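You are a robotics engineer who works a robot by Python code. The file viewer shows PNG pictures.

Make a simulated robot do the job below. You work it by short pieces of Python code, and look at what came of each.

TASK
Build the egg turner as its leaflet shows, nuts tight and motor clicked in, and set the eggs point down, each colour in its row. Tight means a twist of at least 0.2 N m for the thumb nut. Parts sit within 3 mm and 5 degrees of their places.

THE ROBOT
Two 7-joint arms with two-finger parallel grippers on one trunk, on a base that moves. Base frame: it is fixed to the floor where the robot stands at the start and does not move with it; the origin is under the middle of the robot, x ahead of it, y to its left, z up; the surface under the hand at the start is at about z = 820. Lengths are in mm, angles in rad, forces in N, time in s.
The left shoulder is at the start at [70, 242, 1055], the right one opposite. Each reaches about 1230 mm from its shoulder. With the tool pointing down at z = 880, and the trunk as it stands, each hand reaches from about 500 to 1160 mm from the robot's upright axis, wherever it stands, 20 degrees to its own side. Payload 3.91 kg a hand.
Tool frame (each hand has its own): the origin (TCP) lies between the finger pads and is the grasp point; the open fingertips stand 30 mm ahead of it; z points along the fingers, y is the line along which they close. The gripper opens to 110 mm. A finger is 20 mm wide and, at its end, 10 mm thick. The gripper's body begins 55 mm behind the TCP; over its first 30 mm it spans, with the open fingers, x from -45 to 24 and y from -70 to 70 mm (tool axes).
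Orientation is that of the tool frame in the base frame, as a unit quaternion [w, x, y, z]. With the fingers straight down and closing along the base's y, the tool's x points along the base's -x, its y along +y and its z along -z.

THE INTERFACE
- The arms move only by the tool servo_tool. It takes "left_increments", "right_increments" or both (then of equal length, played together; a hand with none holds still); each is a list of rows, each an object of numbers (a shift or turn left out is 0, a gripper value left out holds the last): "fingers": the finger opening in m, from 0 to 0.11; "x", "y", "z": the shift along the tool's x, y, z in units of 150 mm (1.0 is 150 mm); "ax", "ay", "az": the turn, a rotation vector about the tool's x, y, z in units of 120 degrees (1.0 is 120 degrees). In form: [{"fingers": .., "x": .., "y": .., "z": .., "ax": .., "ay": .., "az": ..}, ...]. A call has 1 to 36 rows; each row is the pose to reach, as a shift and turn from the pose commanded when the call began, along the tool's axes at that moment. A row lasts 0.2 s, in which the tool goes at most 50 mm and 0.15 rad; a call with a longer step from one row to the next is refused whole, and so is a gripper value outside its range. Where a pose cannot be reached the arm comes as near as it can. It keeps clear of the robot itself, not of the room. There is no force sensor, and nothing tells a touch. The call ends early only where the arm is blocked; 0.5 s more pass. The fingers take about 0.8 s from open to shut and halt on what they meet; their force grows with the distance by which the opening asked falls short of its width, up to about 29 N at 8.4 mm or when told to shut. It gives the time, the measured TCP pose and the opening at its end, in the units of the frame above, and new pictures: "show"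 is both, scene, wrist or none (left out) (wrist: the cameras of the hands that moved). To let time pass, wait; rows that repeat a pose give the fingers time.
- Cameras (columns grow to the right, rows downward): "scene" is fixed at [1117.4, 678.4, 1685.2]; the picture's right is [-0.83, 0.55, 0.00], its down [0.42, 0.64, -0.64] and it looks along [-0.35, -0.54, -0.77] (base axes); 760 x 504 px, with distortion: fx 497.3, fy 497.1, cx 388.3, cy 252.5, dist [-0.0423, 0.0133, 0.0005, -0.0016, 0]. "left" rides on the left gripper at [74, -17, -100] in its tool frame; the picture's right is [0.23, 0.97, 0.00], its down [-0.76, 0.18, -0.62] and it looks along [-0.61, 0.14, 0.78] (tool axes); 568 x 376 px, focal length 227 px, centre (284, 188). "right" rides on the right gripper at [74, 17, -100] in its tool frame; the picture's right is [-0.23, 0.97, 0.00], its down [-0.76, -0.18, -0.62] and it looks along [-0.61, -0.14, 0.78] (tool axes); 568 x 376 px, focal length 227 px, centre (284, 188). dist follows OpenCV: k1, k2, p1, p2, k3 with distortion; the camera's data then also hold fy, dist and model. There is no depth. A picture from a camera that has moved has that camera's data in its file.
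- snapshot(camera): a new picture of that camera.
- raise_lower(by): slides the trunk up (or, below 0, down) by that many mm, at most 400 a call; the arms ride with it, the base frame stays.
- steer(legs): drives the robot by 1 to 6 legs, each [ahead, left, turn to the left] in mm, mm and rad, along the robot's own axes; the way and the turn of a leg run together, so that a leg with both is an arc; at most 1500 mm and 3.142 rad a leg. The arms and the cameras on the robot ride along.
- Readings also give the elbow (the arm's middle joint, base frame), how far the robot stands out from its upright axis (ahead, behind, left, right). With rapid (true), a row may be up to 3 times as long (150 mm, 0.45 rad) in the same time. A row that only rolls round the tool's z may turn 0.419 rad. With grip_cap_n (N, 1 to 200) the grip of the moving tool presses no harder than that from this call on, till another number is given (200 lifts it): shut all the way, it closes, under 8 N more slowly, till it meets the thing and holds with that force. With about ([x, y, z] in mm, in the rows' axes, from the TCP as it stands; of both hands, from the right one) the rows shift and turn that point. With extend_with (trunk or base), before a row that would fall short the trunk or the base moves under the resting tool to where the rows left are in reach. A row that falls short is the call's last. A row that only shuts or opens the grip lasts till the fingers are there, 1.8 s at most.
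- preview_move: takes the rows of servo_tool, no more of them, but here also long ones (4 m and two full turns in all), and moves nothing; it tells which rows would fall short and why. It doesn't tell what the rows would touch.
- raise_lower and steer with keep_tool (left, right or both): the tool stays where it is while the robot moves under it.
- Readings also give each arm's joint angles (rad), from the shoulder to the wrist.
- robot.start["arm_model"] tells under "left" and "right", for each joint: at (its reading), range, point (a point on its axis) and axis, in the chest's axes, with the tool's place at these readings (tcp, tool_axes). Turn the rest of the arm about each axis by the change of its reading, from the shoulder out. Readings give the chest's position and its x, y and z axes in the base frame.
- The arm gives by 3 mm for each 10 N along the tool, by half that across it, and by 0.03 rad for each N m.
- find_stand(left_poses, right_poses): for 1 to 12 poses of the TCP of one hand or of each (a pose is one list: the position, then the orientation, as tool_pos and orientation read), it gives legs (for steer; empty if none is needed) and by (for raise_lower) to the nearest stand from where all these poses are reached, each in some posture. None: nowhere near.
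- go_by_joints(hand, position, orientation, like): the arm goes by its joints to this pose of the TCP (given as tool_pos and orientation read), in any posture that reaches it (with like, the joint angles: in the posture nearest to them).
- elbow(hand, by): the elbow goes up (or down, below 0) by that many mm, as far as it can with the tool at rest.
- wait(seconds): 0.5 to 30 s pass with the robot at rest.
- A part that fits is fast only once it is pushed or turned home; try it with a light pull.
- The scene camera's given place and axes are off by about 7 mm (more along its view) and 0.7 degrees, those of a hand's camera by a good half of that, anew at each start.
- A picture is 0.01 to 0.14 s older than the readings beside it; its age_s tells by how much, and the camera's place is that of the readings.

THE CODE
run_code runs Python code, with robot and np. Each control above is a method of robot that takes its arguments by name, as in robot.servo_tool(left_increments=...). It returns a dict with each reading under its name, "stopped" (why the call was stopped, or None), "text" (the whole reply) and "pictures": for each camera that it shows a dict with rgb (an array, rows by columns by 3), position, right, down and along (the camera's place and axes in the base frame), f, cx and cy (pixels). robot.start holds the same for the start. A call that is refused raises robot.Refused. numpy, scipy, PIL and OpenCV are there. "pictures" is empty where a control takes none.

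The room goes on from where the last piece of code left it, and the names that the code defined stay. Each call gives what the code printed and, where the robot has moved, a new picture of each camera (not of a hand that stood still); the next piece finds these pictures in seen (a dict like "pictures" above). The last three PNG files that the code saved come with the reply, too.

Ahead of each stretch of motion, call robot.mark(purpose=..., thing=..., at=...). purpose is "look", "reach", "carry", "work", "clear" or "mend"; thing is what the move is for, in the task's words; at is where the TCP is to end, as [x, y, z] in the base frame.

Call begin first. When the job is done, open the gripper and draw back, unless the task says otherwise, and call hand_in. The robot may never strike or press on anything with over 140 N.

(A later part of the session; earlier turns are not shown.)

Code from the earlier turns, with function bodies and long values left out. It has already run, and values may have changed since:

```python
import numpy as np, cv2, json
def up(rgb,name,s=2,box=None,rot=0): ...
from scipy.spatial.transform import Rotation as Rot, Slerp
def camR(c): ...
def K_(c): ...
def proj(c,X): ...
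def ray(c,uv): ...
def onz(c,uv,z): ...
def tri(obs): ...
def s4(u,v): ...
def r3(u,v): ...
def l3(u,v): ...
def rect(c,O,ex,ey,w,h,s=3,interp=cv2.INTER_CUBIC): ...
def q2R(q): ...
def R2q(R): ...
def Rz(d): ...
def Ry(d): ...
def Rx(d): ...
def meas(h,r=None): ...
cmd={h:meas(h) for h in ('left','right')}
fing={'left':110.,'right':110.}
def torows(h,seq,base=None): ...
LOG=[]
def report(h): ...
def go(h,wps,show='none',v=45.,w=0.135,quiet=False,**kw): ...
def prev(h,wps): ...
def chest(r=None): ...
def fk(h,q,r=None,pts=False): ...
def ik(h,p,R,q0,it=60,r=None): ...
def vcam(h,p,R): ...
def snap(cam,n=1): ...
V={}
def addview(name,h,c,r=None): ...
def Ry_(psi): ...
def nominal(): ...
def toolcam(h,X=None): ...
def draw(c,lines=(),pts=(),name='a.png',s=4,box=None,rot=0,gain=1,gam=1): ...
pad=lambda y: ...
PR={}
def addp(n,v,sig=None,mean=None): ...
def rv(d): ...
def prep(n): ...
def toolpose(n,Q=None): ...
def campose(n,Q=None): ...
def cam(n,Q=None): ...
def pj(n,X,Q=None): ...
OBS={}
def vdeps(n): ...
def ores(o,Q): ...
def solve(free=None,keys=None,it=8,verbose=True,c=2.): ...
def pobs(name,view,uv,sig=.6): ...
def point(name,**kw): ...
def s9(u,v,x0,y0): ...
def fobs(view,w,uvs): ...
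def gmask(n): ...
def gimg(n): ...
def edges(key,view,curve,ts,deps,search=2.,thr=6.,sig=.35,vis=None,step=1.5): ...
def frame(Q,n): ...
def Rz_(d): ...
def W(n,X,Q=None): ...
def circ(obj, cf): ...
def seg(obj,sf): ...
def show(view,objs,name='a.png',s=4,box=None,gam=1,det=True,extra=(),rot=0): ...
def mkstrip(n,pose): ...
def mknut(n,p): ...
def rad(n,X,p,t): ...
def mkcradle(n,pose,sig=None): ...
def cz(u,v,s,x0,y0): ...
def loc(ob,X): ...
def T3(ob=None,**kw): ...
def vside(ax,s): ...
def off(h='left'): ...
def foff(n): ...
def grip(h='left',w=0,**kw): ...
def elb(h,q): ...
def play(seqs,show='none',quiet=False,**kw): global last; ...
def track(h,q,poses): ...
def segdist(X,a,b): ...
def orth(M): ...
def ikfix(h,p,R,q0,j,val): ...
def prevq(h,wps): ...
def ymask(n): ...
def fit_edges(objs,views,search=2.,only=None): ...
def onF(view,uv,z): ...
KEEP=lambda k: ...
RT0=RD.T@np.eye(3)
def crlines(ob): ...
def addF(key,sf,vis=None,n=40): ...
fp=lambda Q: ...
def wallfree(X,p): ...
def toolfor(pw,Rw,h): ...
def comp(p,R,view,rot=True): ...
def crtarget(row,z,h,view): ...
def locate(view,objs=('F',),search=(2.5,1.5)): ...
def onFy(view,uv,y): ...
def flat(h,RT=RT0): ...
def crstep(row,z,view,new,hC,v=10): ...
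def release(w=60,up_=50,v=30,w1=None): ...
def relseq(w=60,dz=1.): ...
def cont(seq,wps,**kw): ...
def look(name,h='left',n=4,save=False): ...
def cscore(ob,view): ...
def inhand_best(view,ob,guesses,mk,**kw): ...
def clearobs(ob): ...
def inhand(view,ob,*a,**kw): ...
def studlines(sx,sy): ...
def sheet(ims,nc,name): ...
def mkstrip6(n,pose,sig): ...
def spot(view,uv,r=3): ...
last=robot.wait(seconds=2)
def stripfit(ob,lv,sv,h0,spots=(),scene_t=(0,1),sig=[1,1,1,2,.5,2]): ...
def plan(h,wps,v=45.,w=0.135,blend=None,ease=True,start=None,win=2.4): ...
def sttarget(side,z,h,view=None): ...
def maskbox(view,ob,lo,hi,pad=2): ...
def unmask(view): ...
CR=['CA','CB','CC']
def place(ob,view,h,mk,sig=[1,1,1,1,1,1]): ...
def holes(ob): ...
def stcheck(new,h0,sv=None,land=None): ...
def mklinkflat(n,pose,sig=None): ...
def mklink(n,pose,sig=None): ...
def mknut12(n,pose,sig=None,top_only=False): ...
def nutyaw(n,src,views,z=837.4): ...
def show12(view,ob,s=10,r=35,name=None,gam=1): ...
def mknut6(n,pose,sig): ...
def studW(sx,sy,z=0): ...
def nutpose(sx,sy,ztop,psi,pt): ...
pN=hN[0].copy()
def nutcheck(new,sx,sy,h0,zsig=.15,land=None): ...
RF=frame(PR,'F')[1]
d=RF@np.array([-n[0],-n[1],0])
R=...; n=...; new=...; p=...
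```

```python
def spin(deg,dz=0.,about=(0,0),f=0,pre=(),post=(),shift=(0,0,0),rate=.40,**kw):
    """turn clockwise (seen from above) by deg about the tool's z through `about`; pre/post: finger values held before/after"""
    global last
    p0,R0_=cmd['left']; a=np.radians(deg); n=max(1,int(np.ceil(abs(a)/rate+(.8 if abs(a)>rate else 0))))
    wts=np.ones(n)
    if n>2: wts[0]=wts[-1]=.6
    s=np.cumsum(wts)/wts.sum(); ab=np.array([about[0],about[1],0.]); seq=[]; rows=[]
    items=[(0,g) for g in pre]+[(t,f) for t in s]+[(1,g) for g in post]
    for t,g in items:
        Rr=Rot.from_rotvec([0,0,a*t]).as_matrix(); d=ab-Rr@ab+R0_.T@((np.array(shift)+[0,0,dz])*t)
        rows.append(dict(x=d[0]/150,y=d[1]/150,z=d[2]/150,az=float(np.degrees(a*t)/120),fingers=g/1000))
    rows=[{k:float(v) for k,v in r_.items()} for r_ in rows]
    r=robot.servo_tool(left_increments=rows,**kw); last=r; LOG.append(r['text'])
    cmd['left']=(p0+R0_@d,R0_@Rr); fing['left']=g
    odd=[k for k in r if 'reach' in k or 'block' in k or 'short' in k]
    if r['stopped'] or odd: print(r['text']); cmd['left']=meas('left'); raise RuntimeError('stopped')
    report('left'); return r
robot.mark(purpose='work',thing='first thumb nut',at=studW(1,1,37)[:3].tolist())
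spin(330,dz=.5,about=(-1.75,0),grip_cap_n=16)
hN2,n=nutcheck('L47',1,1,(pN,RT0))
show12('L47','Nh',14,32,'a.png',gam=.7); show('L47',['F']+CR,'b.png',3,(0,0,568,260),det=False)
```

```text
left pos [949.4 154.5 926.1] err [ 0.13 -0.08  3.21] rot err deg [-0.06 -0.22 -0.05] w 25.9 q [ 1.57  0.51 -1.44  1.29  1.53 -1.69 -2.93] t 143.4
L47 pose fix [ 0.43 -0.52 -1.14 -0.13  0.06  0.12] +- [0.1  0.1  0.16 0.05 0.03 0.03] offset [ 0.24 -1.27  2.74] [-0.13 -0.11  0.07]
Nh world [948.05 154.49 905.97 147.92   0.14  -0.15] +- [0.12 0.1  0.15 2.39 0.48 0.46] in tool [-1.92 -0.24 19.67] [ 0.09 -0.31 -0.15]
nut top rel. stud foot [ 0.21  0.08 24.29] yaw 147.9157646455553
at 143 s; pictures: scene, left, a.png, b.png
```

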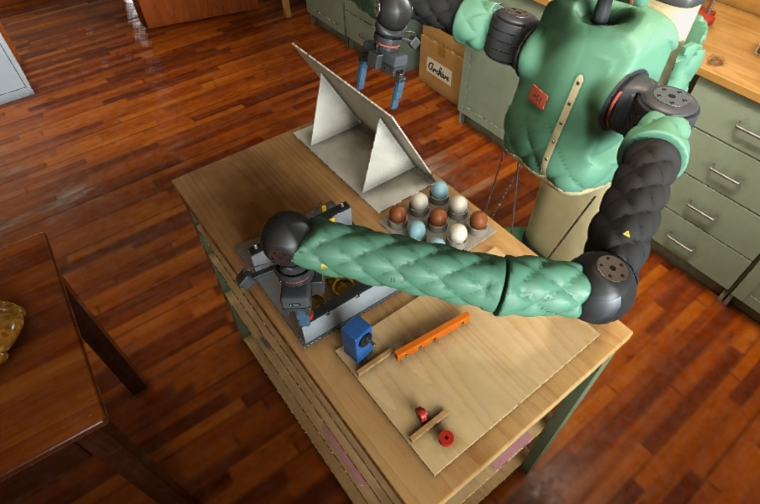

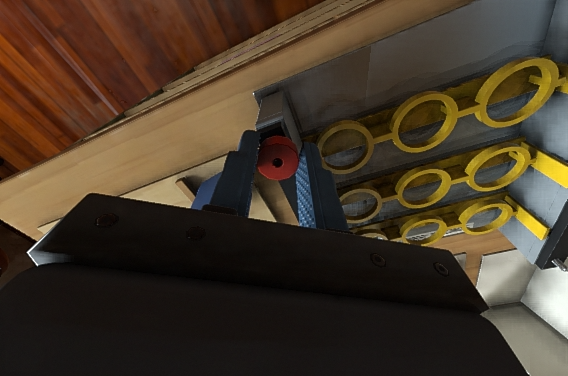

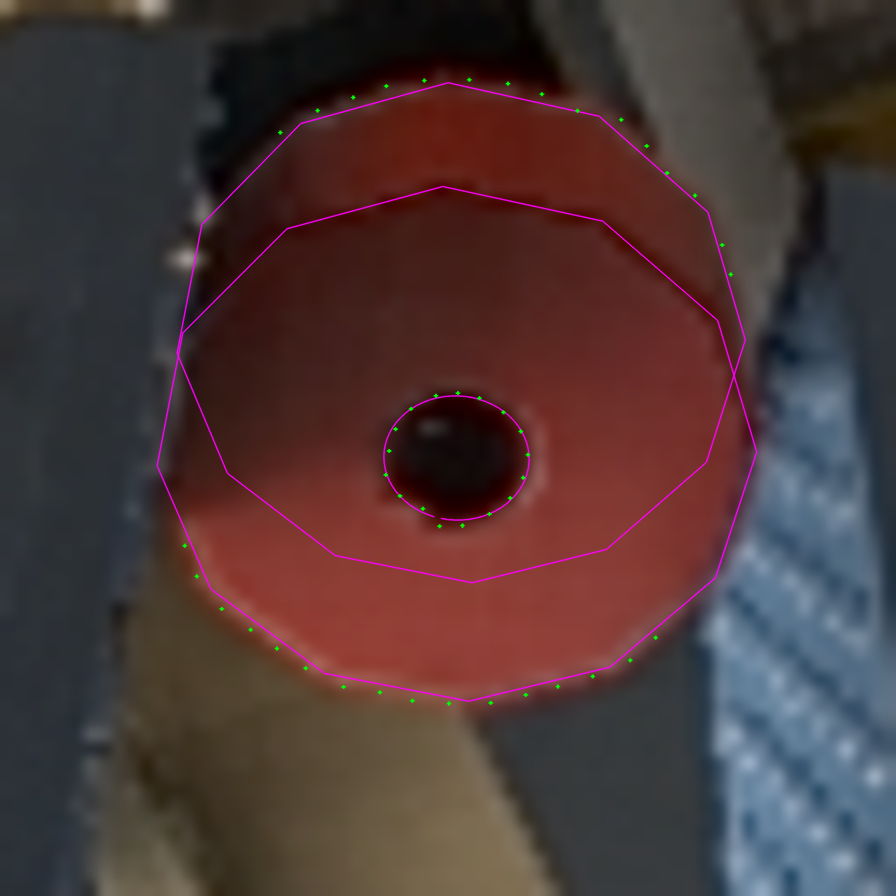

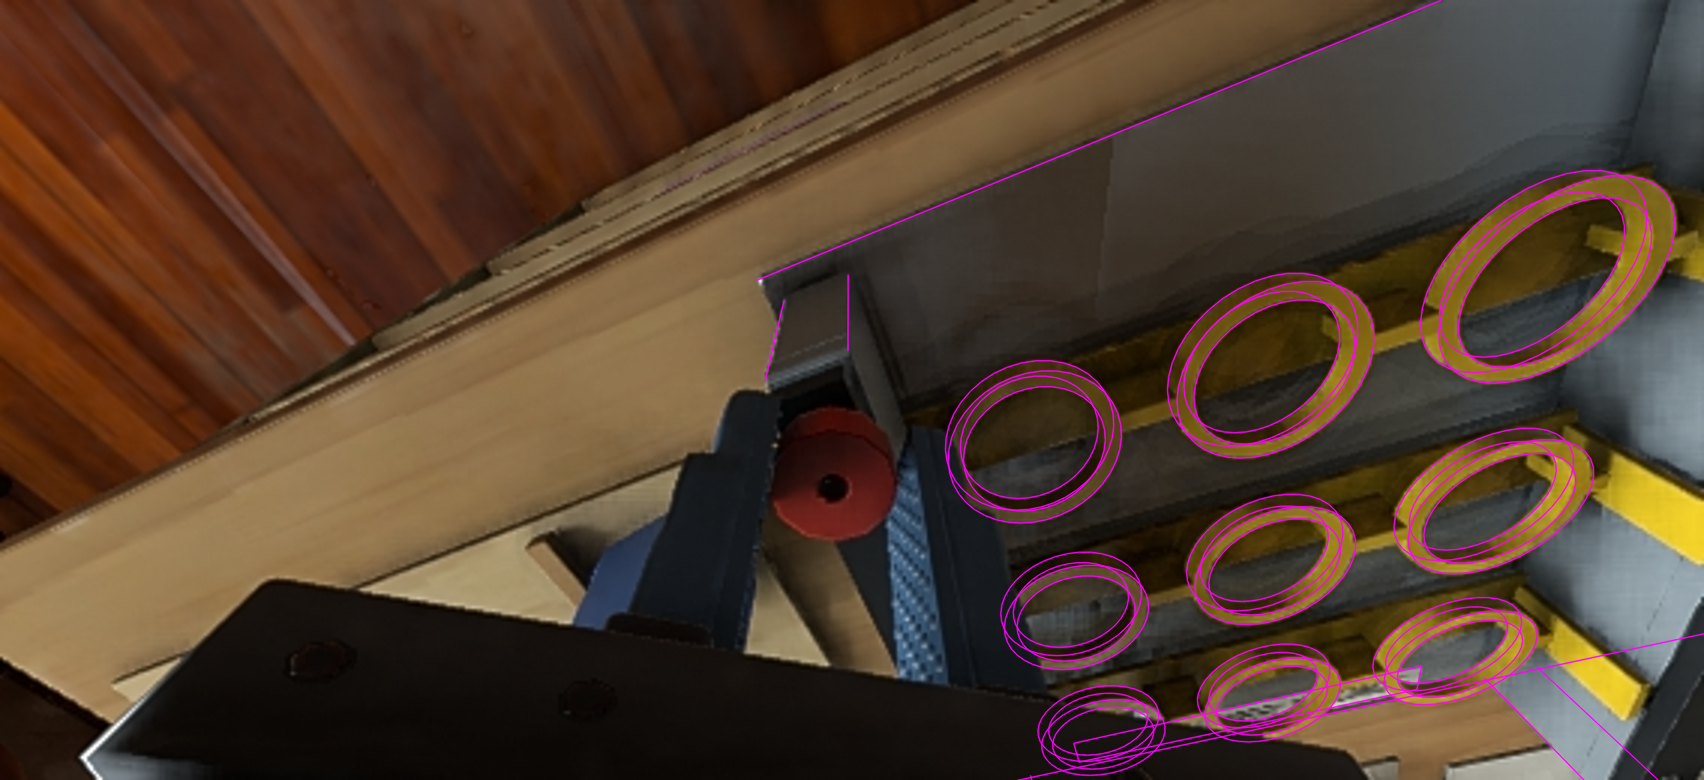

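```python
import inspect
def rowsplay(items,**kw):
    """items: (shift in base mm, clockwise deg about tool z, fingers mm) from the present command"""
    global last
    p0,R0_=cmd['left']; rows=[]
    for sh,a,g in items:
        d=R0_.T@np.array(sh,float); rows.append(dict(x=float(d[0]/150),y=float(d[1]/150),z=float(d[2]/150),az=float(a/120),fingers=float(g/1000)))
    r=robot.servo_tool(left_increments=rows,**kw); last=r; LOG.append(r['text'])
    cmd['left']=(p0+np.array(sh,float),R0_@Rot.from_rotvec([0,0,np.radians(a)]).as_matrix()); fing['left']=g
    odd=[k for k in r if 'reach' in k or 'block' in k or 'short' in k]
    if r['stopped'] or odd: print(r['text']); cmd['left']=meas('left'); raise RuntimeError('stopped')
    report('left'); return r
def ramp(deg,rate=.40):
    a=np.radians(abs(deg)); n=max(1,int(np.ceil(a/rate+(.8 if a>rate else 0)))); w=np.ones(n)
    if n>2: w[0]=w[-1]=.6
    return np.cumsum(w)/w.sum()
def back(deg,target,opn=34,close=True,**kw):
    sh=np.array(target)-cmd['left'][0]; up=np.array([0,0,sh[2]])
    it=[(up,0,fing['left']),(up,0,opn)] if abs(sh[2])>.8 else [(0*up,0,opn)]
    it+=[(up+(sh-up)*t,-deg*t,opn) for t in ramp(deg)]
    if close: it+=[(sh,-deg,0)]
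    return rowsplay(it,**kw)
p,R=cmd['left']; pm,_=meas('left')
ax=pm+R@np.array([-1.85,0,0]); ax[2]=pm[2]+1.0
print(ax, studW(1,1,24.3+21))
robot.mark(purpose='work',thing='first thumb nut',at=[float(v) for v in ax])
back(330,ax)
spin(330,dz=-1.5)
```

```text
[947.83 155.48 927.1 ] [947.84 154.41 926.97]
left pos [947.9 154.  927.7] err [ 0.07 -1.48  0.6 ] rot err deg [-0.06 -0.1  -0.01] w 25.5 q [ 1.5   0.51 -1.32  1.3   1.45 -1.76  2.83] t 148.8
left pos [948.3 154.1 926.3] err [ 0.47 -1.38  0.7 ] rot err deg [ 0.22 -0.06 -0.16] w 25.5 q [ 1.58  0.52 -1.44  1.29  1.53 -1.7  -2.92] t 152.6
at 153 s; pictures: scene
```

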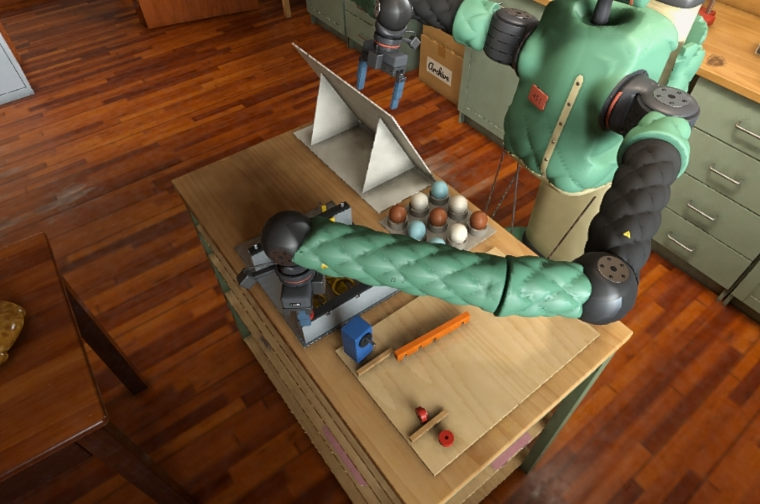

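```python
for k in range(2):
    z=cmd['left'][0][2]
    back(330,[948.0,154.4,z]); spin(330,dz=-1.4)
look('L48'); from PIL import Image
Image.fromarray(V['L48']['rgb'] if 'rgb' in V['L48'] else cam('L48')['rgb']).resize((1136,752)).save('a.png')
```

```text
left pos [947.9 154.4 925.8] err [-0.1  0.   0.2] rot err deg [ 0.26 -0.02 -0.1 ] w 25.6 q [ 1.5   0.5  -1.32  1.3   1.44 -1.76  2.83] t 157.8
left pos [947.5 155.  924.7] err [-0.5  0.6  0.5] rot err deg [ 0.25  0.05 -0.16] w 24.6 q [ 1.57  0.52 -1.44  1.3   1.52 -1.69 -2.93] t 161.4
left pos [947.6 153.8 924.4] err [-0.4 -0.6  0.2] rot err deg [ 0.12  0.2  -0.01] w 26.0 q [ 1.51  0.5  -1.33  1.29  1.45 -1.76  2.83] t 166.6
left pos [948.1 154.1 922.6] err [ 0.1 -0.3 -0.2] rot err deg [ 0.33 -0.09  0.06] w 25.5 q [ 1.56  0.52 -1.43  1.3   1.52 -1.7  -2.92] t 170.5
at 171 s; pictures: scene, left, a.png
```

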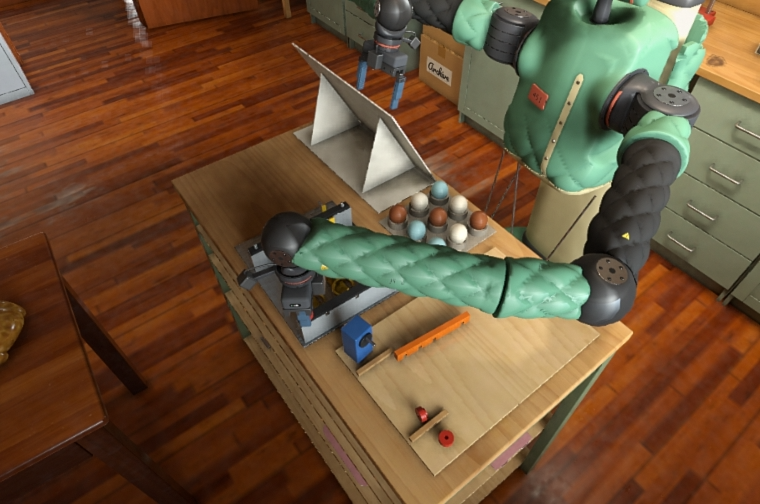

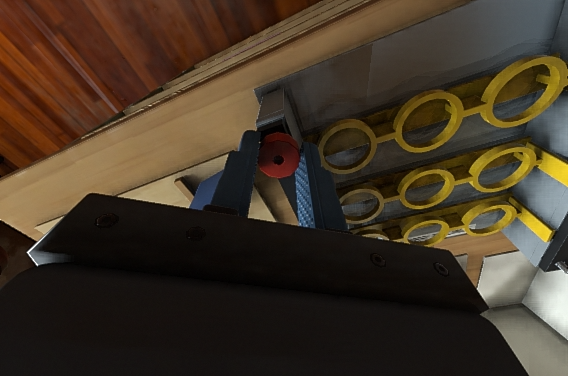

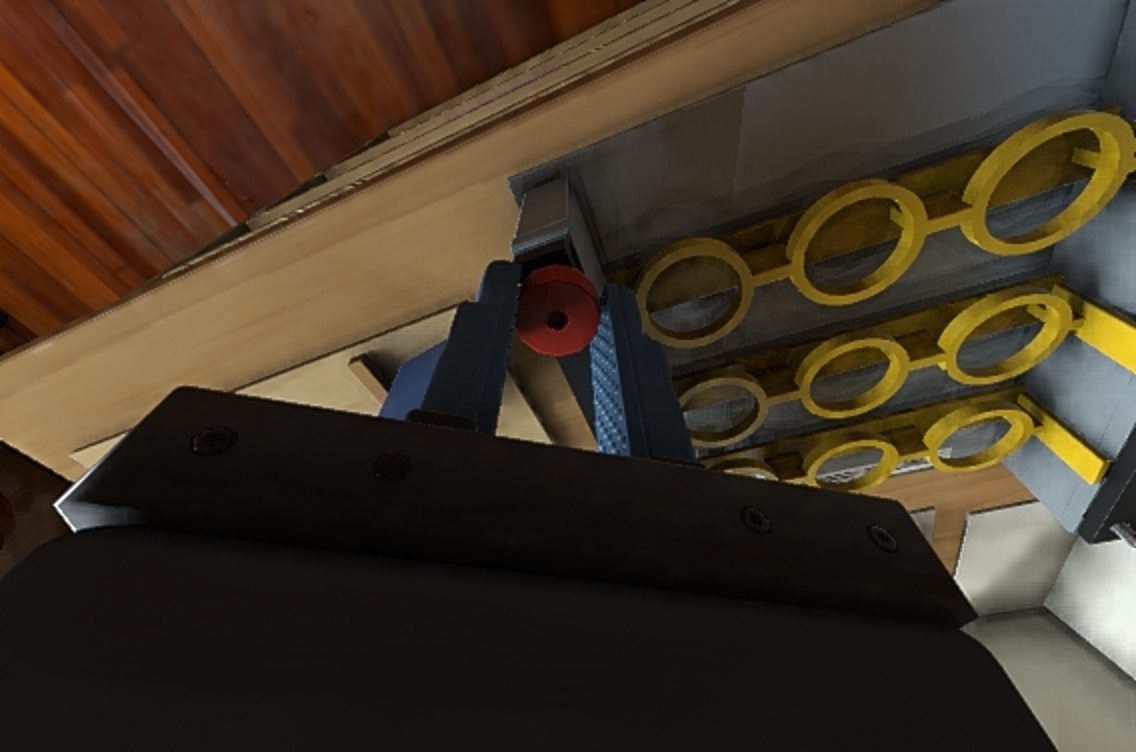

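```python
h,n=nutcheck('L48',1,1,(np.array([0,0,20.5]),RT0),zsig=1.5)
print(h[0])
show12('L48','Nh',s=12,r=35,name='a.png',gam=.7)
```

```text
L48 pose fix [-0.78  0.57 -0.11 -0.07  0.16  0.32] +- [0.1  0.09 0.15 0.04 0.03 0.03] offset [-0.29  0.16  0.02] [0.24 0.12 0.38]
Nh world [949.82 153.95 906.72 148.55  -0.24  -0.3 ] +- [0.28 0.14 0.49 1.96 0.48 0.46] in tool [ 2.18 -0.55 16.09] [-0.1  -0.07  0.17]
nut top rel. stud foot [ 1.96 -0.53 25.05] yaw 148.54919208192308
[ 2.18 -0.55 16.09]
at 171 s; pictures: a.png
```

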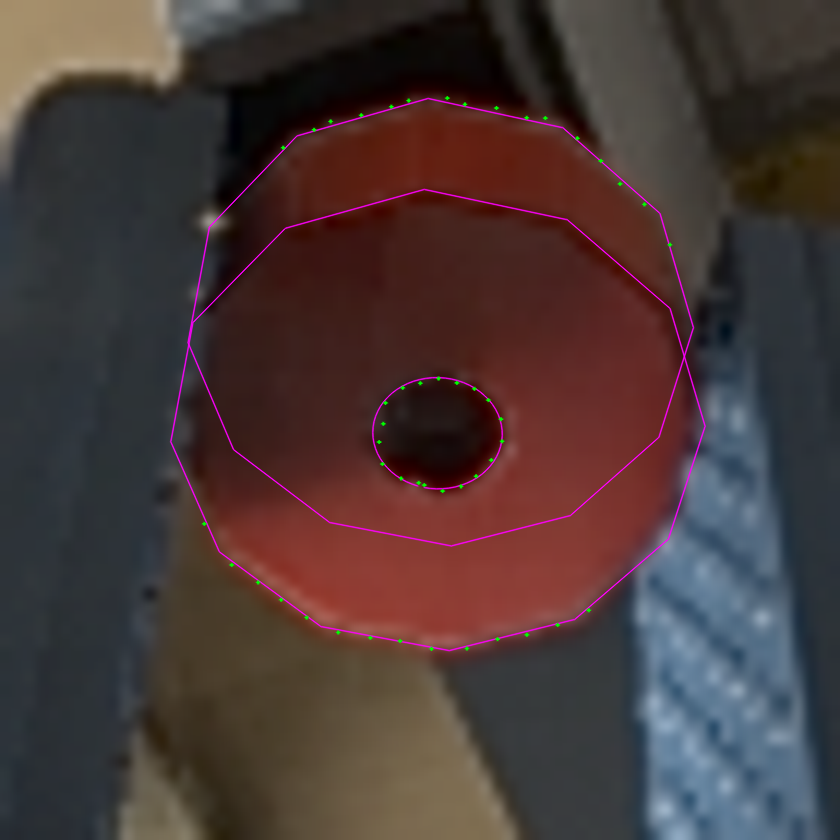

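```python
def nutz(view,sx,sy,z0,ob='Nh',yaw=None):
    p,R=toolpose(view); y0=np.degrees(np.arctan2(R[1,0],R[0,0]))+180 if yaw is None else yaw
    clearobs(ob); mknut12(ob,[*studW(sx,sy,z0),y0,0,0],[.1,.1,3,8,.2,.2])
    for s in (2.5,1.5,1): fit_edges([ob],[view],s); solve(free=[ob],keys=lambda k:k[0]=='e' and k[1][0]==ob,verbose=False)
    for k in [k for k in OBS if k[0]=='e' and k[1][0]==ob]: OBS[k]['tmp']=True
    n=loc('F',PR[ob][:3])-[sx*110,sy*109.4,0]; print(view,'nut top',n,'yaw',PR[ob][3].round(1),'rel tool yaw',((PR[ob][3]-y0+15)%30-15).round(1),'tool z',(R.T@(PR[ob][:3]-p)).round(2)); return n[2]
ims=[]
for v,z in (('L46',25.5),('L47',24.3),('L48',22)):
    print(v,toolpose(v)[0],V[v]['cmd'][0])
    nutz(v,1,1,z); ims.append(show12(v,'Nh',s=8,r=30,gam=.7))
print(type(ims[0]))
Image.fromarray(np.hstack([np.array(i)[:470,:470] for i in ims])).save('a.png')
```

```text
Traceback (most recent call last):
  File "code80", line 9, in <module>
    print(v,toolpose(v)[0],V[v]['cmd'][0])
            ~~~~~~~~^^^
  File "code11", line 15, in toolpose
    Q=Q or PR; p,R=V[n]['T']; d=Q['d'+n]; return p+d[:3],rv(d[3:])@R
                   ~^^^
KeyError: 'L46'
at 171 s; pictures: none, as the robot has not moved
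```

```python
print([k for k in V][-12:])
ims=[]
vs=[k for k in V if k[0]=='L'][-4:]
for v in vs: print(v,toolpose(v)[0],V[v]['cmd'][0])
for v,z in ((vs[-3],25.5),('L47',24.3),('L48',22)):
    nutz(v,1,1,z); ims.append(show12(v,'Nh',s=8,r=30,gam=.7))
print(type(ims[0]))
Image.fromarray(np.hstack([np.array(i)[:470,:470] for i in ims])).save('a.png')
```

```text
['S38', 'L39', 'S39', 'L40', 'L41', 'S41', 'L42', 'L43', 'L44', 'L45', 'L47', 'L48']
L44 [948.83 152.62 927.05] [948.61 153.97 926.39]
L45 [948.75 152.66 927.06] [948.61 153.97 922.39]
L47 [949.51 153.32 925.64] [949.27 154.58 922.89]
L48 [947.71 154.56 922.82] [948.  154.4 922.8]
L45 nut top [-0.01 -0.08 25.47] yaw 120.8 rel tool yaw 2.7 tool z [-2.   -0.01 19.91]
L47 nut top [ 0.1   0.01 24.42] yaw 148.4 rel tool yaw 0.3 tool z [-1.97 -0.13 19.54]
L48 nut top [ 0.09  0.03 22.24] yaw 148.3 rel tool yaw -0.0 tool z [ 0.32  0.03 18.9 ]
<class 'PIL.Image.Image'>
at 171 s; pictures: a.png
```

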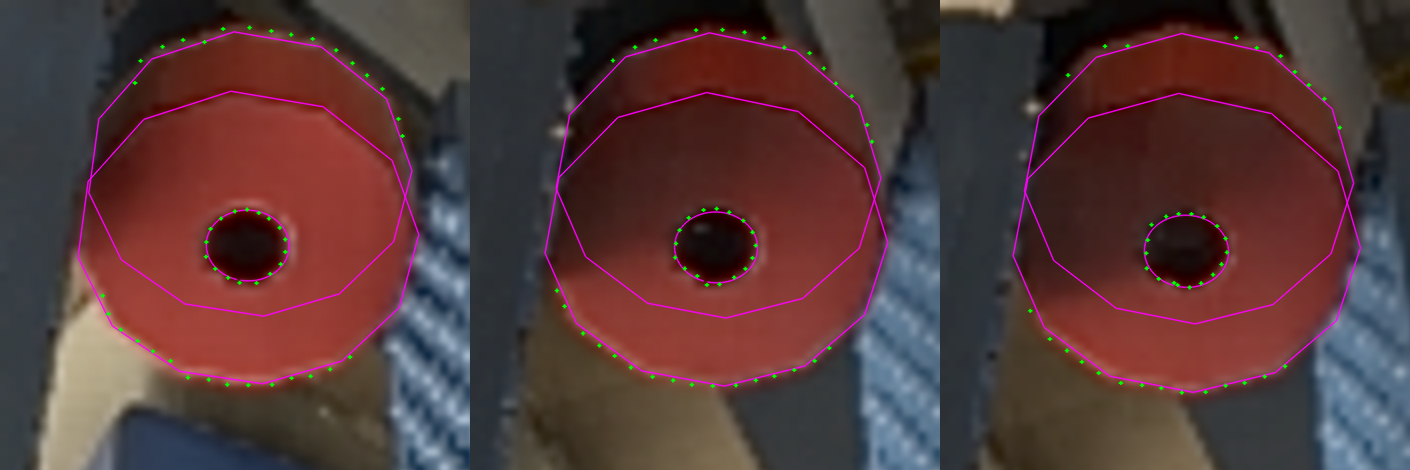

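```python
NV=[49]
def nextview(pre='L'):
    n=pre+str(NV[0]); NV[0]+=1; return n
def nutmeas(sx,sy,z0,land=None):
    v=nextview(); look(v); p,R=toolpose(v)
    mknut12('Nh',[*studW(sx,sy,z0),np.degrees(np.arctan2(R[1,0],R[0,0]))+180,0,0]); maskbox(v,'Nh',(-14,-14,-13),(14,14,0),1)
    locate(v,land or CR+['F'],(2.5,1.5,1.2)); unmask(v)
    return nutz(v,sx,sy,z0),v
def lag():
    return np.degrees(Rot.from_matrix(meas('left')[1]@cmd['left'][1].T).as_rotvec())[2]
zt=22.2
for k in range(3):
    back(330,[948.0,154.4,studW(1,1,zt+20.8)[2]]); spin(330,dz=-1.0)
    zt,v=nutmeas(1,1,zt-1); print('lag',lag())
    if abs(lag())>.4 or zt<18.6: break
show12(v,'Nh',s=12,r=35,name='a.png',gam=.7)
```

```text
left pos [948.7 154.1 923.9] err [ 0.7  -0.3  -0.77] rot err deg [ 0.02  0.26 -0.26] w 25.1 q [ 1.52  0.51 -1.34  1.29  1.47 -1.74  2.83] t 175.8
left pos [948.6 153.6 922.9] err [ 0.6  -0.8  -0.77] rot err deg [ 0.11 -0.03  0.06] w 25.3 q [ 1.56  0.52 -1.44  1.3   1.52 -1.69 -2.92] t 179.7
L49 pose fix [-0.05  0.6  -0.02  0.06  0.2   0.44] +- [0.1  0.09 0.15 0.04 0.03 0.03] offset [ 0.11  0.04 -0.65] [0.18 0.26 0.48]
L49 nut top [ 0.09  0.01 21.61] yaw 147.6 rel tool yaw -0.9 tool z [-0.03  0.11 19.75]
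lag 0.06196691630149171
left pos [947.5 155.4 923.5] err [-0.5   1.   -0.58] rot err deg [ 0.1  -0.06 -0.01] w 25.7 q [ 1.52  0.51 -1.34  1.3   1.46 -1.75  2.83] t 184.6
left pos [947.8 155.1 923.9] err [-0.2   0.7   0.82] rot err deg [0.25 0.05 0.31] w 24.6 q [ 1.57  0.52 -1.44  1.3   1.52 -1.69 -2.92] t 188.4
L50 pose fix [ 0.64 -0.36 -0.62  0.08  0.25  0.4 ] +- [0.1  0.09 0.15 0.05 0.03 0.03] offset [ 0.17  0.06 -0.15] [0.32 0.35 0.63]
L50 nut top [ 0.08  0.05 21.27] yaw 148.5 rel tool yaw -0.1 tool z [-0.05  0.16 19.99]
lag 0.3138352415532449
left pos [948.4 154.2 923.9] err [ 0.4  -0.2   0.16] rot err deg [0.06 0.1  0.15] w 25.8 q [ 1.53  0.51 -1.35  1.29  1.48 -1.74  2.83] t 193.6
left pos [948.7 155.8 923.2] err [0.7  1.4  0.46] rot err deg [-0.03 -0.11 -0.16] w 25.3 q [ 1.58  0.52 -1.44  1.3   1.53 -1.7  -2.93] t 197.5
L51 pose fix [-0.1  -0.14  0.26  0.15  0.25  0.42] +- [0.1  0.09 0.15 0.05 0.03 0.03] offset [0.07 0.24 0.25] [0.18 0.24 0.24]
L51 nut top [ 0.1   0.07 20.99] yaw 148.6 rel tool yaw 0.3 tool z [ 0.08  0.21 20.33]
lag -0.15834469009030191
at 197 s; pictures: scene, a.png
```

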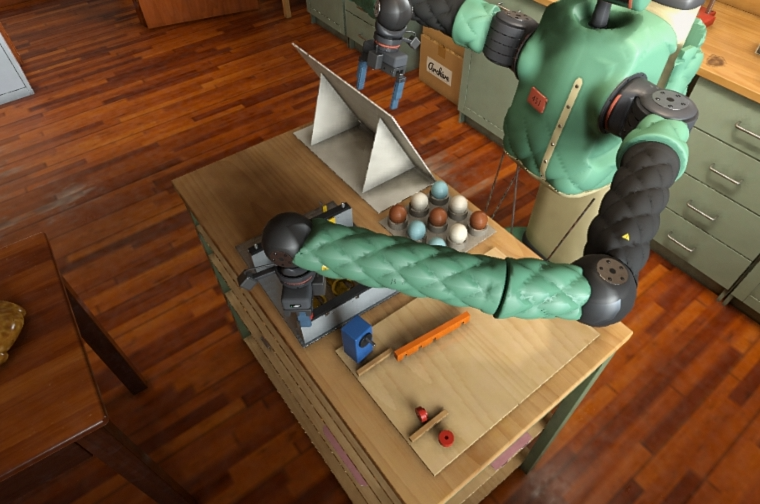

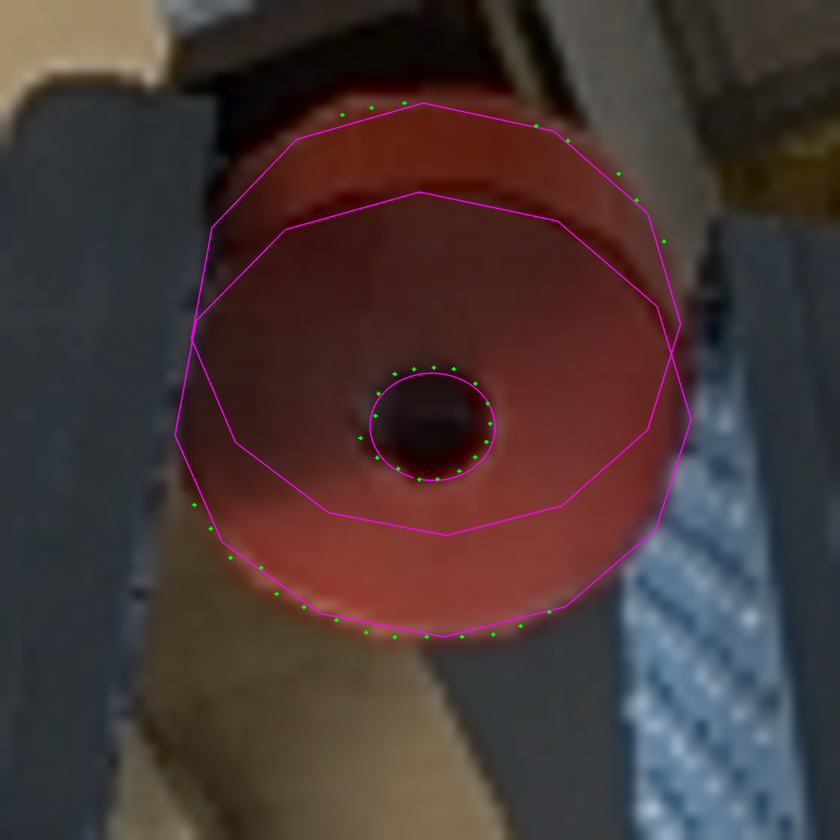

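```python
look('L52'); locate('L52',CR+['F'])
ims=[]
for v in ('L45','L47','L48','L49','L50','L51','L52'):
    c=cam(v); im=Image.fromarray(np.clip(c['rgb'],0,255).astype(np.uint8)).crop((245,115,315,195)).resize((490,560),Image.BICUBIC)
    ims.append((255*(np.array(im)/255.)**.6).astype(np.uint8)); print(v,toolpose(v)[0])
Image.fromarray(np.vstack([np.hstack(ims[1:4]),np.hstack(ims[4:7])])).save('a.png')
for t in LOG[-6:]: print(t[:600]); print('--')
```

```text
L52 pose fix [-0.08 -0.15  0.25  0.16  0.26  0.42] +- [0.1  0.09 0.15 0.05 0.03 0.03] offset [0.09 0.23 0.24] [0.18 0.26 0.24]
L45 [948.75 152.66 927.06]
L47 [949.51 153.32 925.64]
L48 [947.71 154.56 922.82]
L49 [948.11 154.44 923.03]
L50 [948.17 154.46 922.93]
L51 [948.07 154.64 923.  ]
L52 [948.09 154.63 922.99]
time: 175.8
left_tool_pos: [948.7, 154.1, 923.9]
left_orientation: [0.001, 0.856, -0.517, -0.002]
left_gripper_width: 25.1
left_joint angles: [1.518, 0.506, -1.344, 1.293, 1.466, -1.745, 2.827]
left_elbow: [559.9, 473.6, 1037.0]
right_tool_pos: [493.7, -284.7, 1012.9]
right_orientation: [0.122, -0.118, 0.985, -0.013]
right_gripper_width: 109.9
right_joint angles: [1.758, 1.251, -1.356, 2.506, -1.461, 1.676, -2.122]
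right_elbow: [271.3, -746.2, 1098.5]
left joints allow a turn about the tool's z of: [5.76, -0.175]
trunk travel left (down, up): [-500.0, 440.0]
robot x, y, heading: [0.9, -0.7, -0
--
time: 179.7
left_tool_pos: [948.6, 153.6, 922.9]
left_orientation: [-0.001, 0.961, -0.275, 0.0]
left_gripper_width: 25.3
left_joint angles: [1.564, 0.515, -1.435, 1.295, 1.522, -1.691, -2.922]
left_elbow: [558.7, 476.4, 1062.6]
right_tool_pos: [493.7, -284.8, 1012.8]
right_orientation: [0.122, -0.118, 0.985, -0.013]
right_gripper_width: 109.9
right_joint angles: [1.735, 1.253, -1.346, 2.51, -1.475, 1.674, -2.121]
right_elbow: [270.2, -745.4, 1103.5]
left joints allow a turn about the tool's z of: [0.0, -5.934]
trunk travel left (down, up): [-500.0, 440.0]
robot x, y, heading: [0.9, -0.7, -0.00
--
time: 184.6
left_tool_pos: [947.5, 155.4, 923.5]
left_orientation: [-0.001, 0.857, -0.515, 0.0]
left_gripper_width: 25.7
left_joint angles: [1.515, 0.508, -1.335, 1.299, 1.457, -1.747, 2.833]
left_elbow: [557.6, 475.1, 1033.9]
right_tool_pos: [493.6, -284.6, 1012.8]
right_orientation: [0.122, -0.118, 0.985, -0.013]
right_gripper_width: 109.9
right_joint angles: [1.744, 1.251, -1.34, 2.506, -1.463, 1.681, -2.122]
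right_elbow: [268.7, -743.3, 1095.8]
left joints allow a turn about the tool's z of: [5.76, -0.175]
trunk travel left (down, up): [-500.0, 440.0]
robot x, y, heading: [0.9, -0.7, -0.00
--
time: 188.4
left_tool_pos: [947.8, 155.1, 923.9]
left_orientation: [-0.002, 0.962, -0.273, -0.001]
left_gripper_width: 24.6
left_joint angles: [1.567, 0.515, -1.44, 1.295, 1.525, -1.691, -2.918]
left_elbow: [558.6, 477.2, 1062.8]
right_tool_pos: [493.7, -284.5, 1012.8]
right_orientation: [0.122, -0.118, 0.985, -0.013]
right_gripper_width: 109.9
right_joint angles: [1.738, 1.253, -1.347, 2.51, -1.471, 1.674, -2.122]
right_elbow: [267.5, -742.3, 1098.2]
left joints allow a turn about the tool's z of: [0.0, -5.934]
trunk travel left (down, up): [-500.0, 440.0]
robot x, y, heading: [0.9, -0.7, -0.
--
time: 193.6
left_tool_pos: [948.4, 154.2, 923.9]
left_orientation: [0.0, 0.858, -0.514, -0.001]
left_gripper_width: 25.8
left_joint angles: [1.532, 0.506, -1.353, 1.29, 1.478, -1.745, 2.833]
left_elbow: [563.2, 472.2, 1035.1]
right_tool_pos: [493.6, -284.9, 1012.8]
right_orientation: [0.122, -0.118, 0.985, -0.013]
right_gripper_width: 109.9
right_joint angles: [1.778, 1.25, -1.363, 2.501, -1.449, 1.677, -2.124]
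right_elbow: [270.0, -745.5, 1098.9]
left joints allow a turn about the tool's z of: [5.76, -0.175]
trunk travel left (down, up): [-500.0, 440.0]
robot x, y, heading: [0.9, -0.7, -0.002
--
time: 197.5
left_tool_pos: [948.7, 155.8, 923.2]
left_orientation: [0.0, 0.961, -0.277, 0.001]
left_gripper_width: 25.3
left_joint angles: [1.58, 0.517, -1.44, 1.295, 1.534, -1.696, -2.927]
left_elbow: [559.4, 473.9, 1057.3]
right_tool_pos: [493.8, -284.7, 1012.8]
right_orientation: [0.122, -0.118, 0.985, -0.013]
right_gripper_width: 109.9
right_joint angles: [1.794, 1.251, -1.381, 2.501, -1.447, 1.672, -2.124]
right_elbow: [267.2, -741.7, 1102.8]
left joints allow a turn about the tool's z of: [0.0, -5.934]
trunk travel left (down, up): [-493.0, 447.0]
robot x, y, heading: [0.9, -0.7, -0.002]
--
at 197 s; pictures: a.png
```

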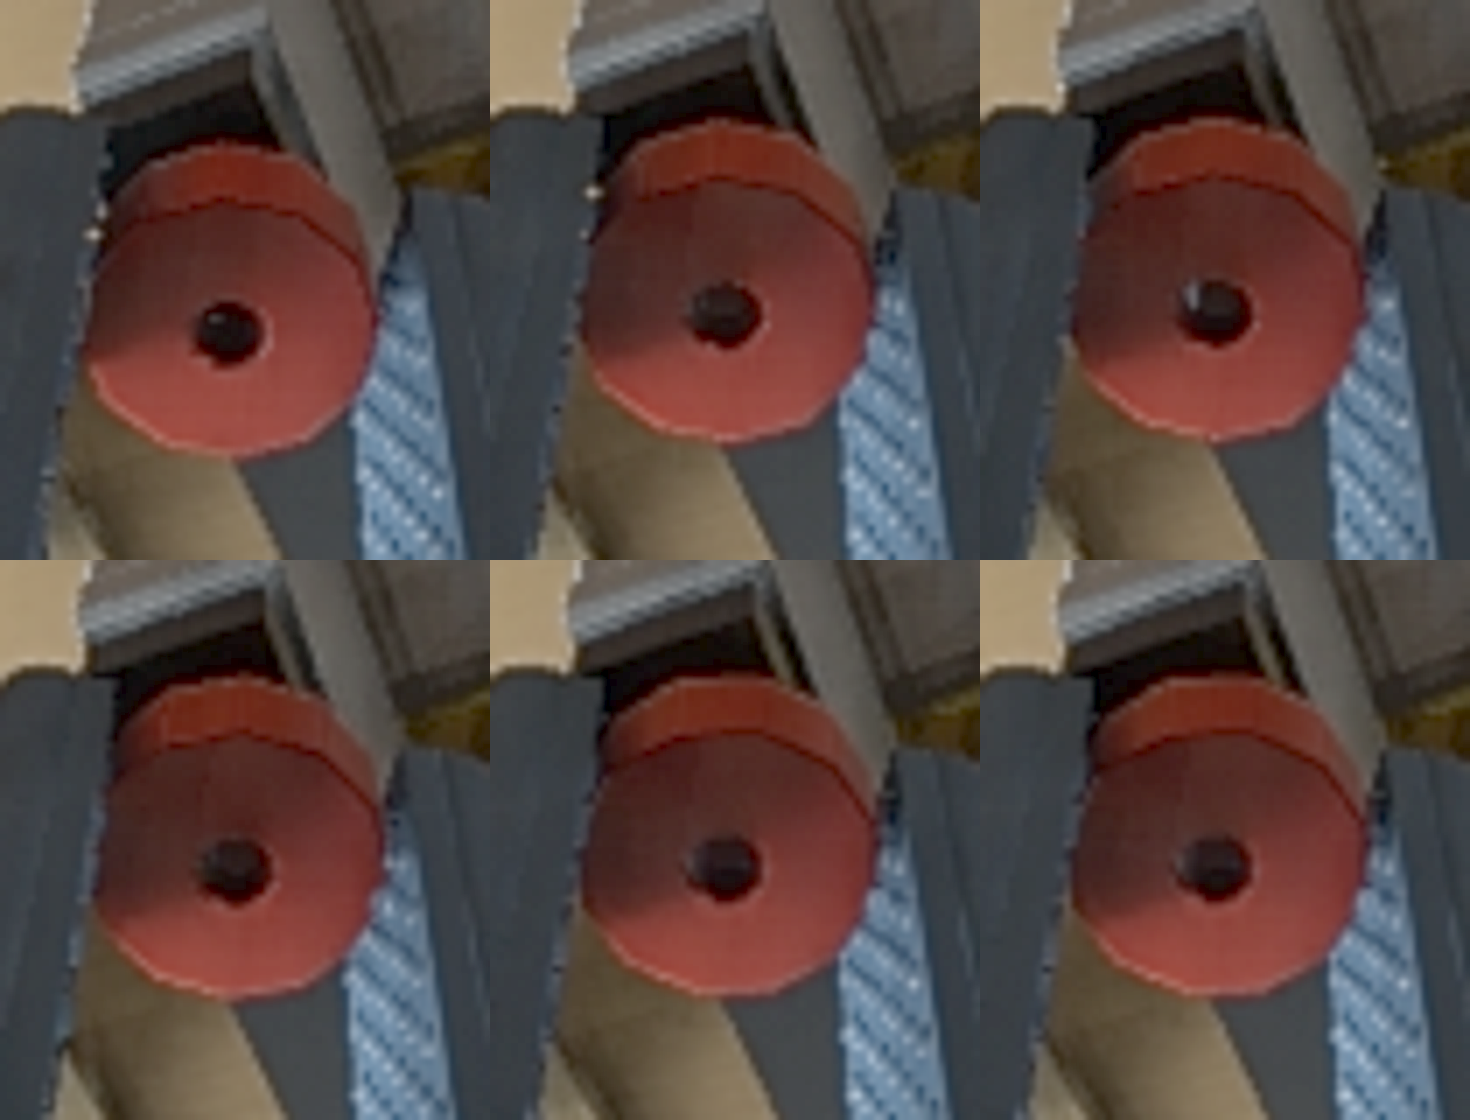

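```python
def nutfit(view,sx,sy,zs=(18,20,22,24),ys=range(0,30,5),ob='Nh',verbose=True):
    best=None; p,R=toolpose(view); y0=np.degrees(np.arctan2(R[1,0],R[0,0]))+180
    for z0 in zs:
      for a in ys:
        clearobs(ob); mknut12(ob,[*studW(sx,sy,z0),y0+a,0,0],[.25,.25,5,20,.3,.3])
        for s in (2.5,1.5,1): fit_edges([ob],[view],s); solve(free=[ob],keys=lambda k:k[0]=='e' and k[1][0]==ob,verbose=False)
        os_=[o for k,o in OBS.items() if k[0]=='e' and k[1][0]==ob]
        e=np.concatenate([ores(o,PR) for o in os_]); c=np.exp(-e**2/2).sum()
        if best is None or c>best[0]: best=(c,PR[ob].copy(),len(e))
    clearobs(ob); mknut12(ob,best[1],[.25,.25,5,20,.3,.3]); fit_edges([ob],[view],1); solve(free=[ob],keys=lambda k:k[0]=='e' and k[1][0]==ob,verbose=False)
    for k in [k for k in OBS if k[0]=='e' and k[1][0]==ob]: OBS[k]['tmp']=True
    n=loc('F',PR[ob][:3])-[sx*110,sy*109.4,0]
    if verbose: print(view,'top',n,'yaw',(PR[ob][3]%30).round(1),'rel',((PR[ob][3]-y0+15)%30-15).round(1),'score',round(best[0],1),best[2],'off',*foff(view),'fix',PR['d'+view][3:])
    return n[2],PR[ob][3]
ims=[]
for v in ('L45','L47','L48','L49','L50','L52'):
    nutfit(v,1,1,zs=(20,23,25),ys=(0,8,15,22)); ims.append(np.array(show12(v,'Nh',s=8,r=30,gam=.7))[:470,:470])
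Image.fromarray(np.vstack([np.hstack(ims[:3]),np.hstack(ims[3:])])).save('a.png')
print(PR['ng'])
```

```text
L45 top [ 0.35 -0.6  26.44] yaw 10.1 rel 12.0 score 25.9 44 off [ 0.14 -1.31  4.67] [-0.28 -0.05  0.12] fix [-0.16 -0.04  0.16]
L47 top [ 1.01 -0.26 25.78] yaw 24.8 rel -3.2 score 30.6 50 off [ 0.24 -1.27  2.74] [-0.13 -0.11  0.07] fix [-0.13  0.06  0.12]
L48 top [ 1.06 -0.18 23.65] yaw 27.9 rel -0.5 score 28.5 49 off [-0.29  0.16  0.02] [0.24 0.12 0.38] fix [-0.07  0.16  0.32]
L49 top [ 1.01 -0.2  22.88] yaw 6.3 rel 7.8 score 25.8 44 off [ 0.11  0.04 -0.65] [0.18 0.26 0.48] fix [0.06 0.2  0.44]
L50 top [ 0.85 -0.11 22.31] yaw 27.2 rel -1.4 score 22.0 40 off [ 0.17  0.06 -0.15] [0.32 0.35 0.63] fix [0.08 0.25 0.4 ]
L52 top [ 0.89 -0.04 22.1 ] yaw 28.4 rel 0.1 score 22.6 42 off [0.09 0.23 0.24] [0.18 0.26 0.24] fix [0.16 0.26 0.42]
[12.75  9.83  3.2 ]
at 197 s; pictures: a.png
```

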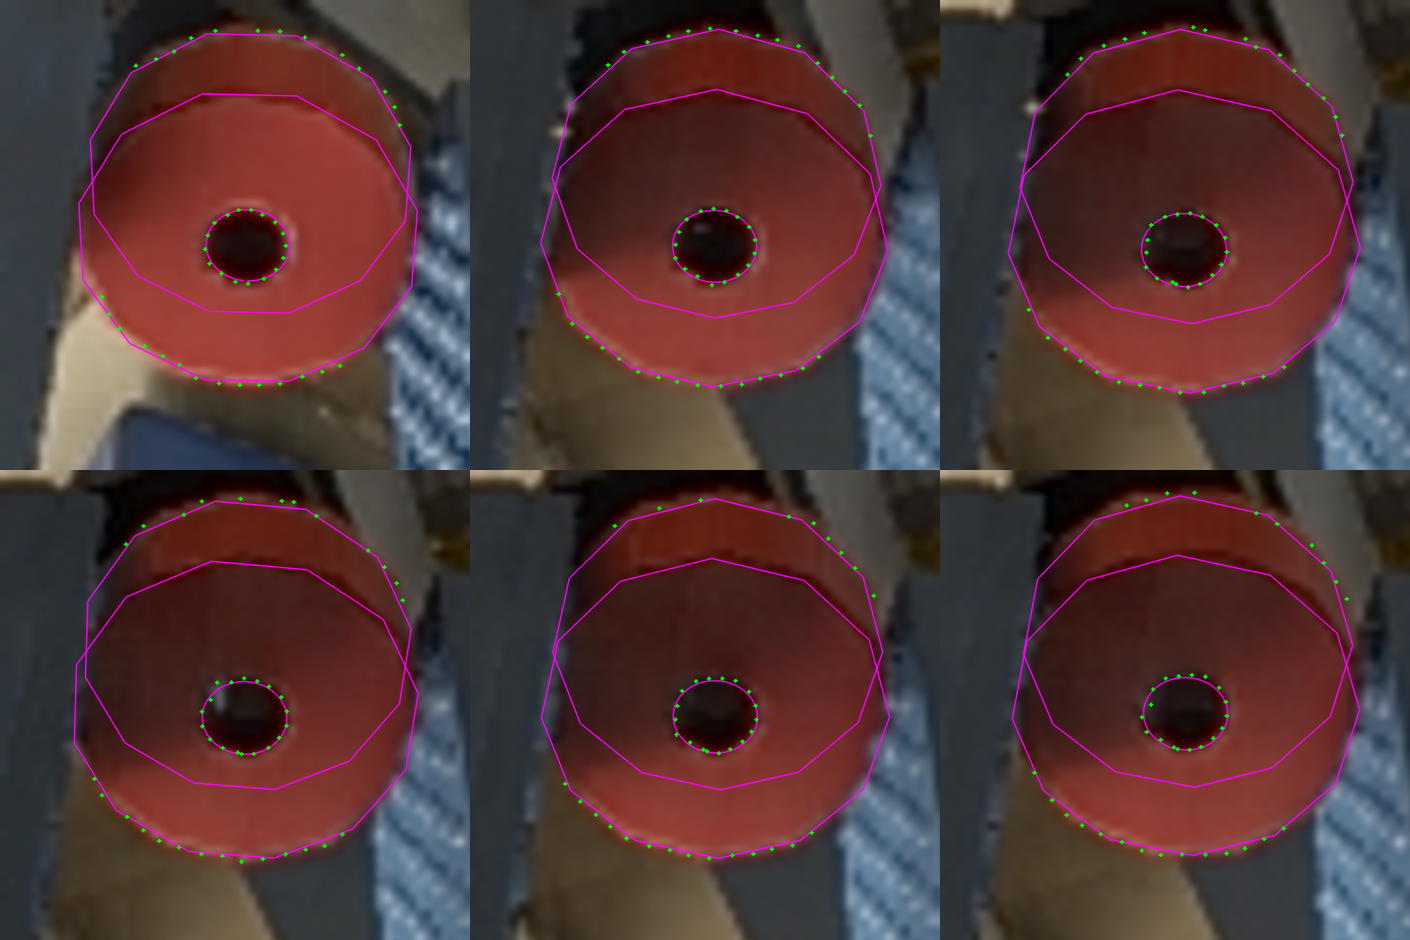

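```python
import cv2
def rect(view,o,R=np.eye(3),half=18,s=12,gam=.6,halfy=None):
    """picture of view projected on the plane through o spanned by R's first two columns"""
    c=cam(view); hy=halfy or half; gx=np.arange(-half,half,1/s); gy=np.arange(-hy,hy,1/s); X,Y=np.meshgrid(gx,-gy)
    P=np.array(o)+X.reshape(-1,1)*R[:,0]+Y.reshape(-1,1)*R[:,1]; uv=pj(view,P).reshape(*X.shape,2).astype(np.float32)
    im=cv2.remap(np.asarray(c['rgb'],np.float32),uv[...,0],uv[...,1],cv2.INTER_LANCZOS4)
    return (255*np.clip(im/255,0,1)**gam).astype(np.uint8)
ims=[]
for v,z in (('L45',25.5),('L47',24.5),('L48',22.3),('L49',21.6),('L50',21.1),('L52',20.9)):
    p,R=toolpose(v); Rr=np.c_[R[:,1],R[:,0],R[:,2]]
    im=rect(v,studW(1,1,z),Rr,18,13).astype(float); g=cv2.GaussianBlur(im,(0,0),14); im=np.clip(im+1.5*(im-g),0,255).astype(np.uint8); ims.append(im)
Image.fromarray(np.vstack([np.hstack(ims[:3]),np.hstack(ims[3:])])).save('a.png')
```

```text
at 197 s; pictures: a.png
```

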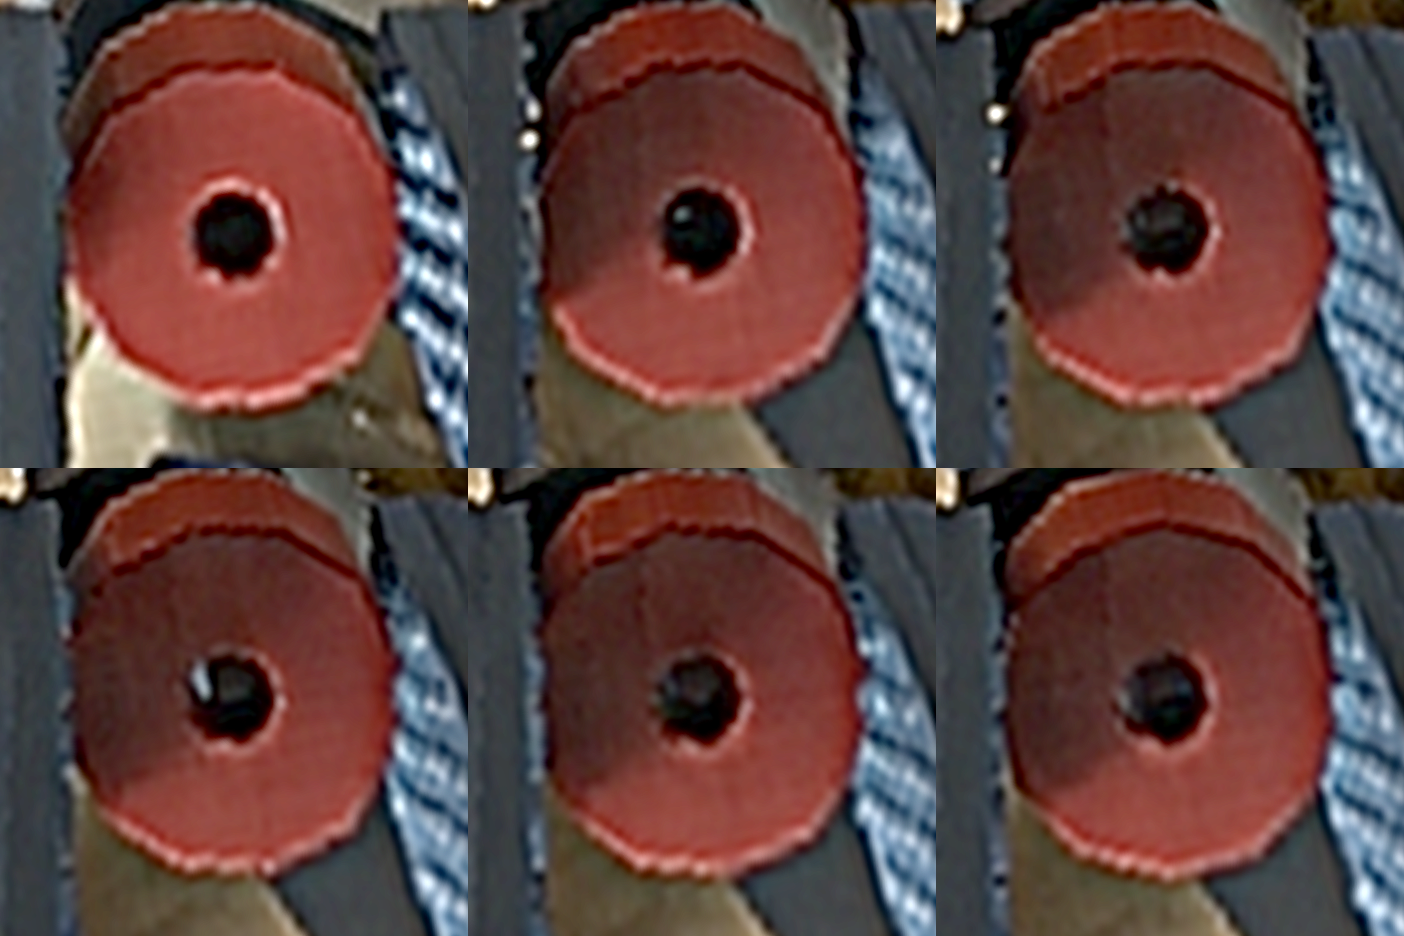

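```python
back(105,[948.0,154.4,923.2]); look('L53'); locate('L53',CR+['F'])
spin(10,rate=.09); look('L54'); locate('L54',CR+['F'])
def rectF(v,sx,sy,z):
    im=rect(v,studW(sx,sy,z),np.eye(3),20,12).astype(float); g=cv2.GaussianBlur(im,(0,0),14); return np.clip(im+1.5*(im-g),0,255).astype(np.uint8)
Image.fromarray(np.hstack([rectF(v,1,1,21) for v in ('L52','L53','L54')])).save('a.png')
```

```text
left pos [949.6 153.6 923.6] err [ 1.6 -0.8  0.4] rot err deg [ 0.23 -0.12  0.17] w 26.0 q [ 1.56  0.51 -1.41  1.29  1.51 -1.71 -1.09] t 200.6
L53 pose fix [-0.66  0.11  0.37  0.09  0.16  0.27] +- [0.14 0.25 0.25 0.1  0.07 0.07] offset [ 0.81 -0.74  0.72] [0.29 0.03 0.47]
left pos [947.9 156.1 923.7] err [-0.1  1.7  0.5] rot err deg [ 0.    0.   -0.07] w 25.9 q [ 1.56  0.52 -1.42  1.29  1.52 -1.7  -1.27] t 201.9
L54 pose fix [ 0.09 -0.29 -0.1   0.07  0.13  0.3 ] +- [0.16 0.25 0.25 0.1  0.09 0.09] offset [0.78 0.05 0.14] [0.06 0.13 0.25]
at 202 s; pictures: scene, left, a.png
```

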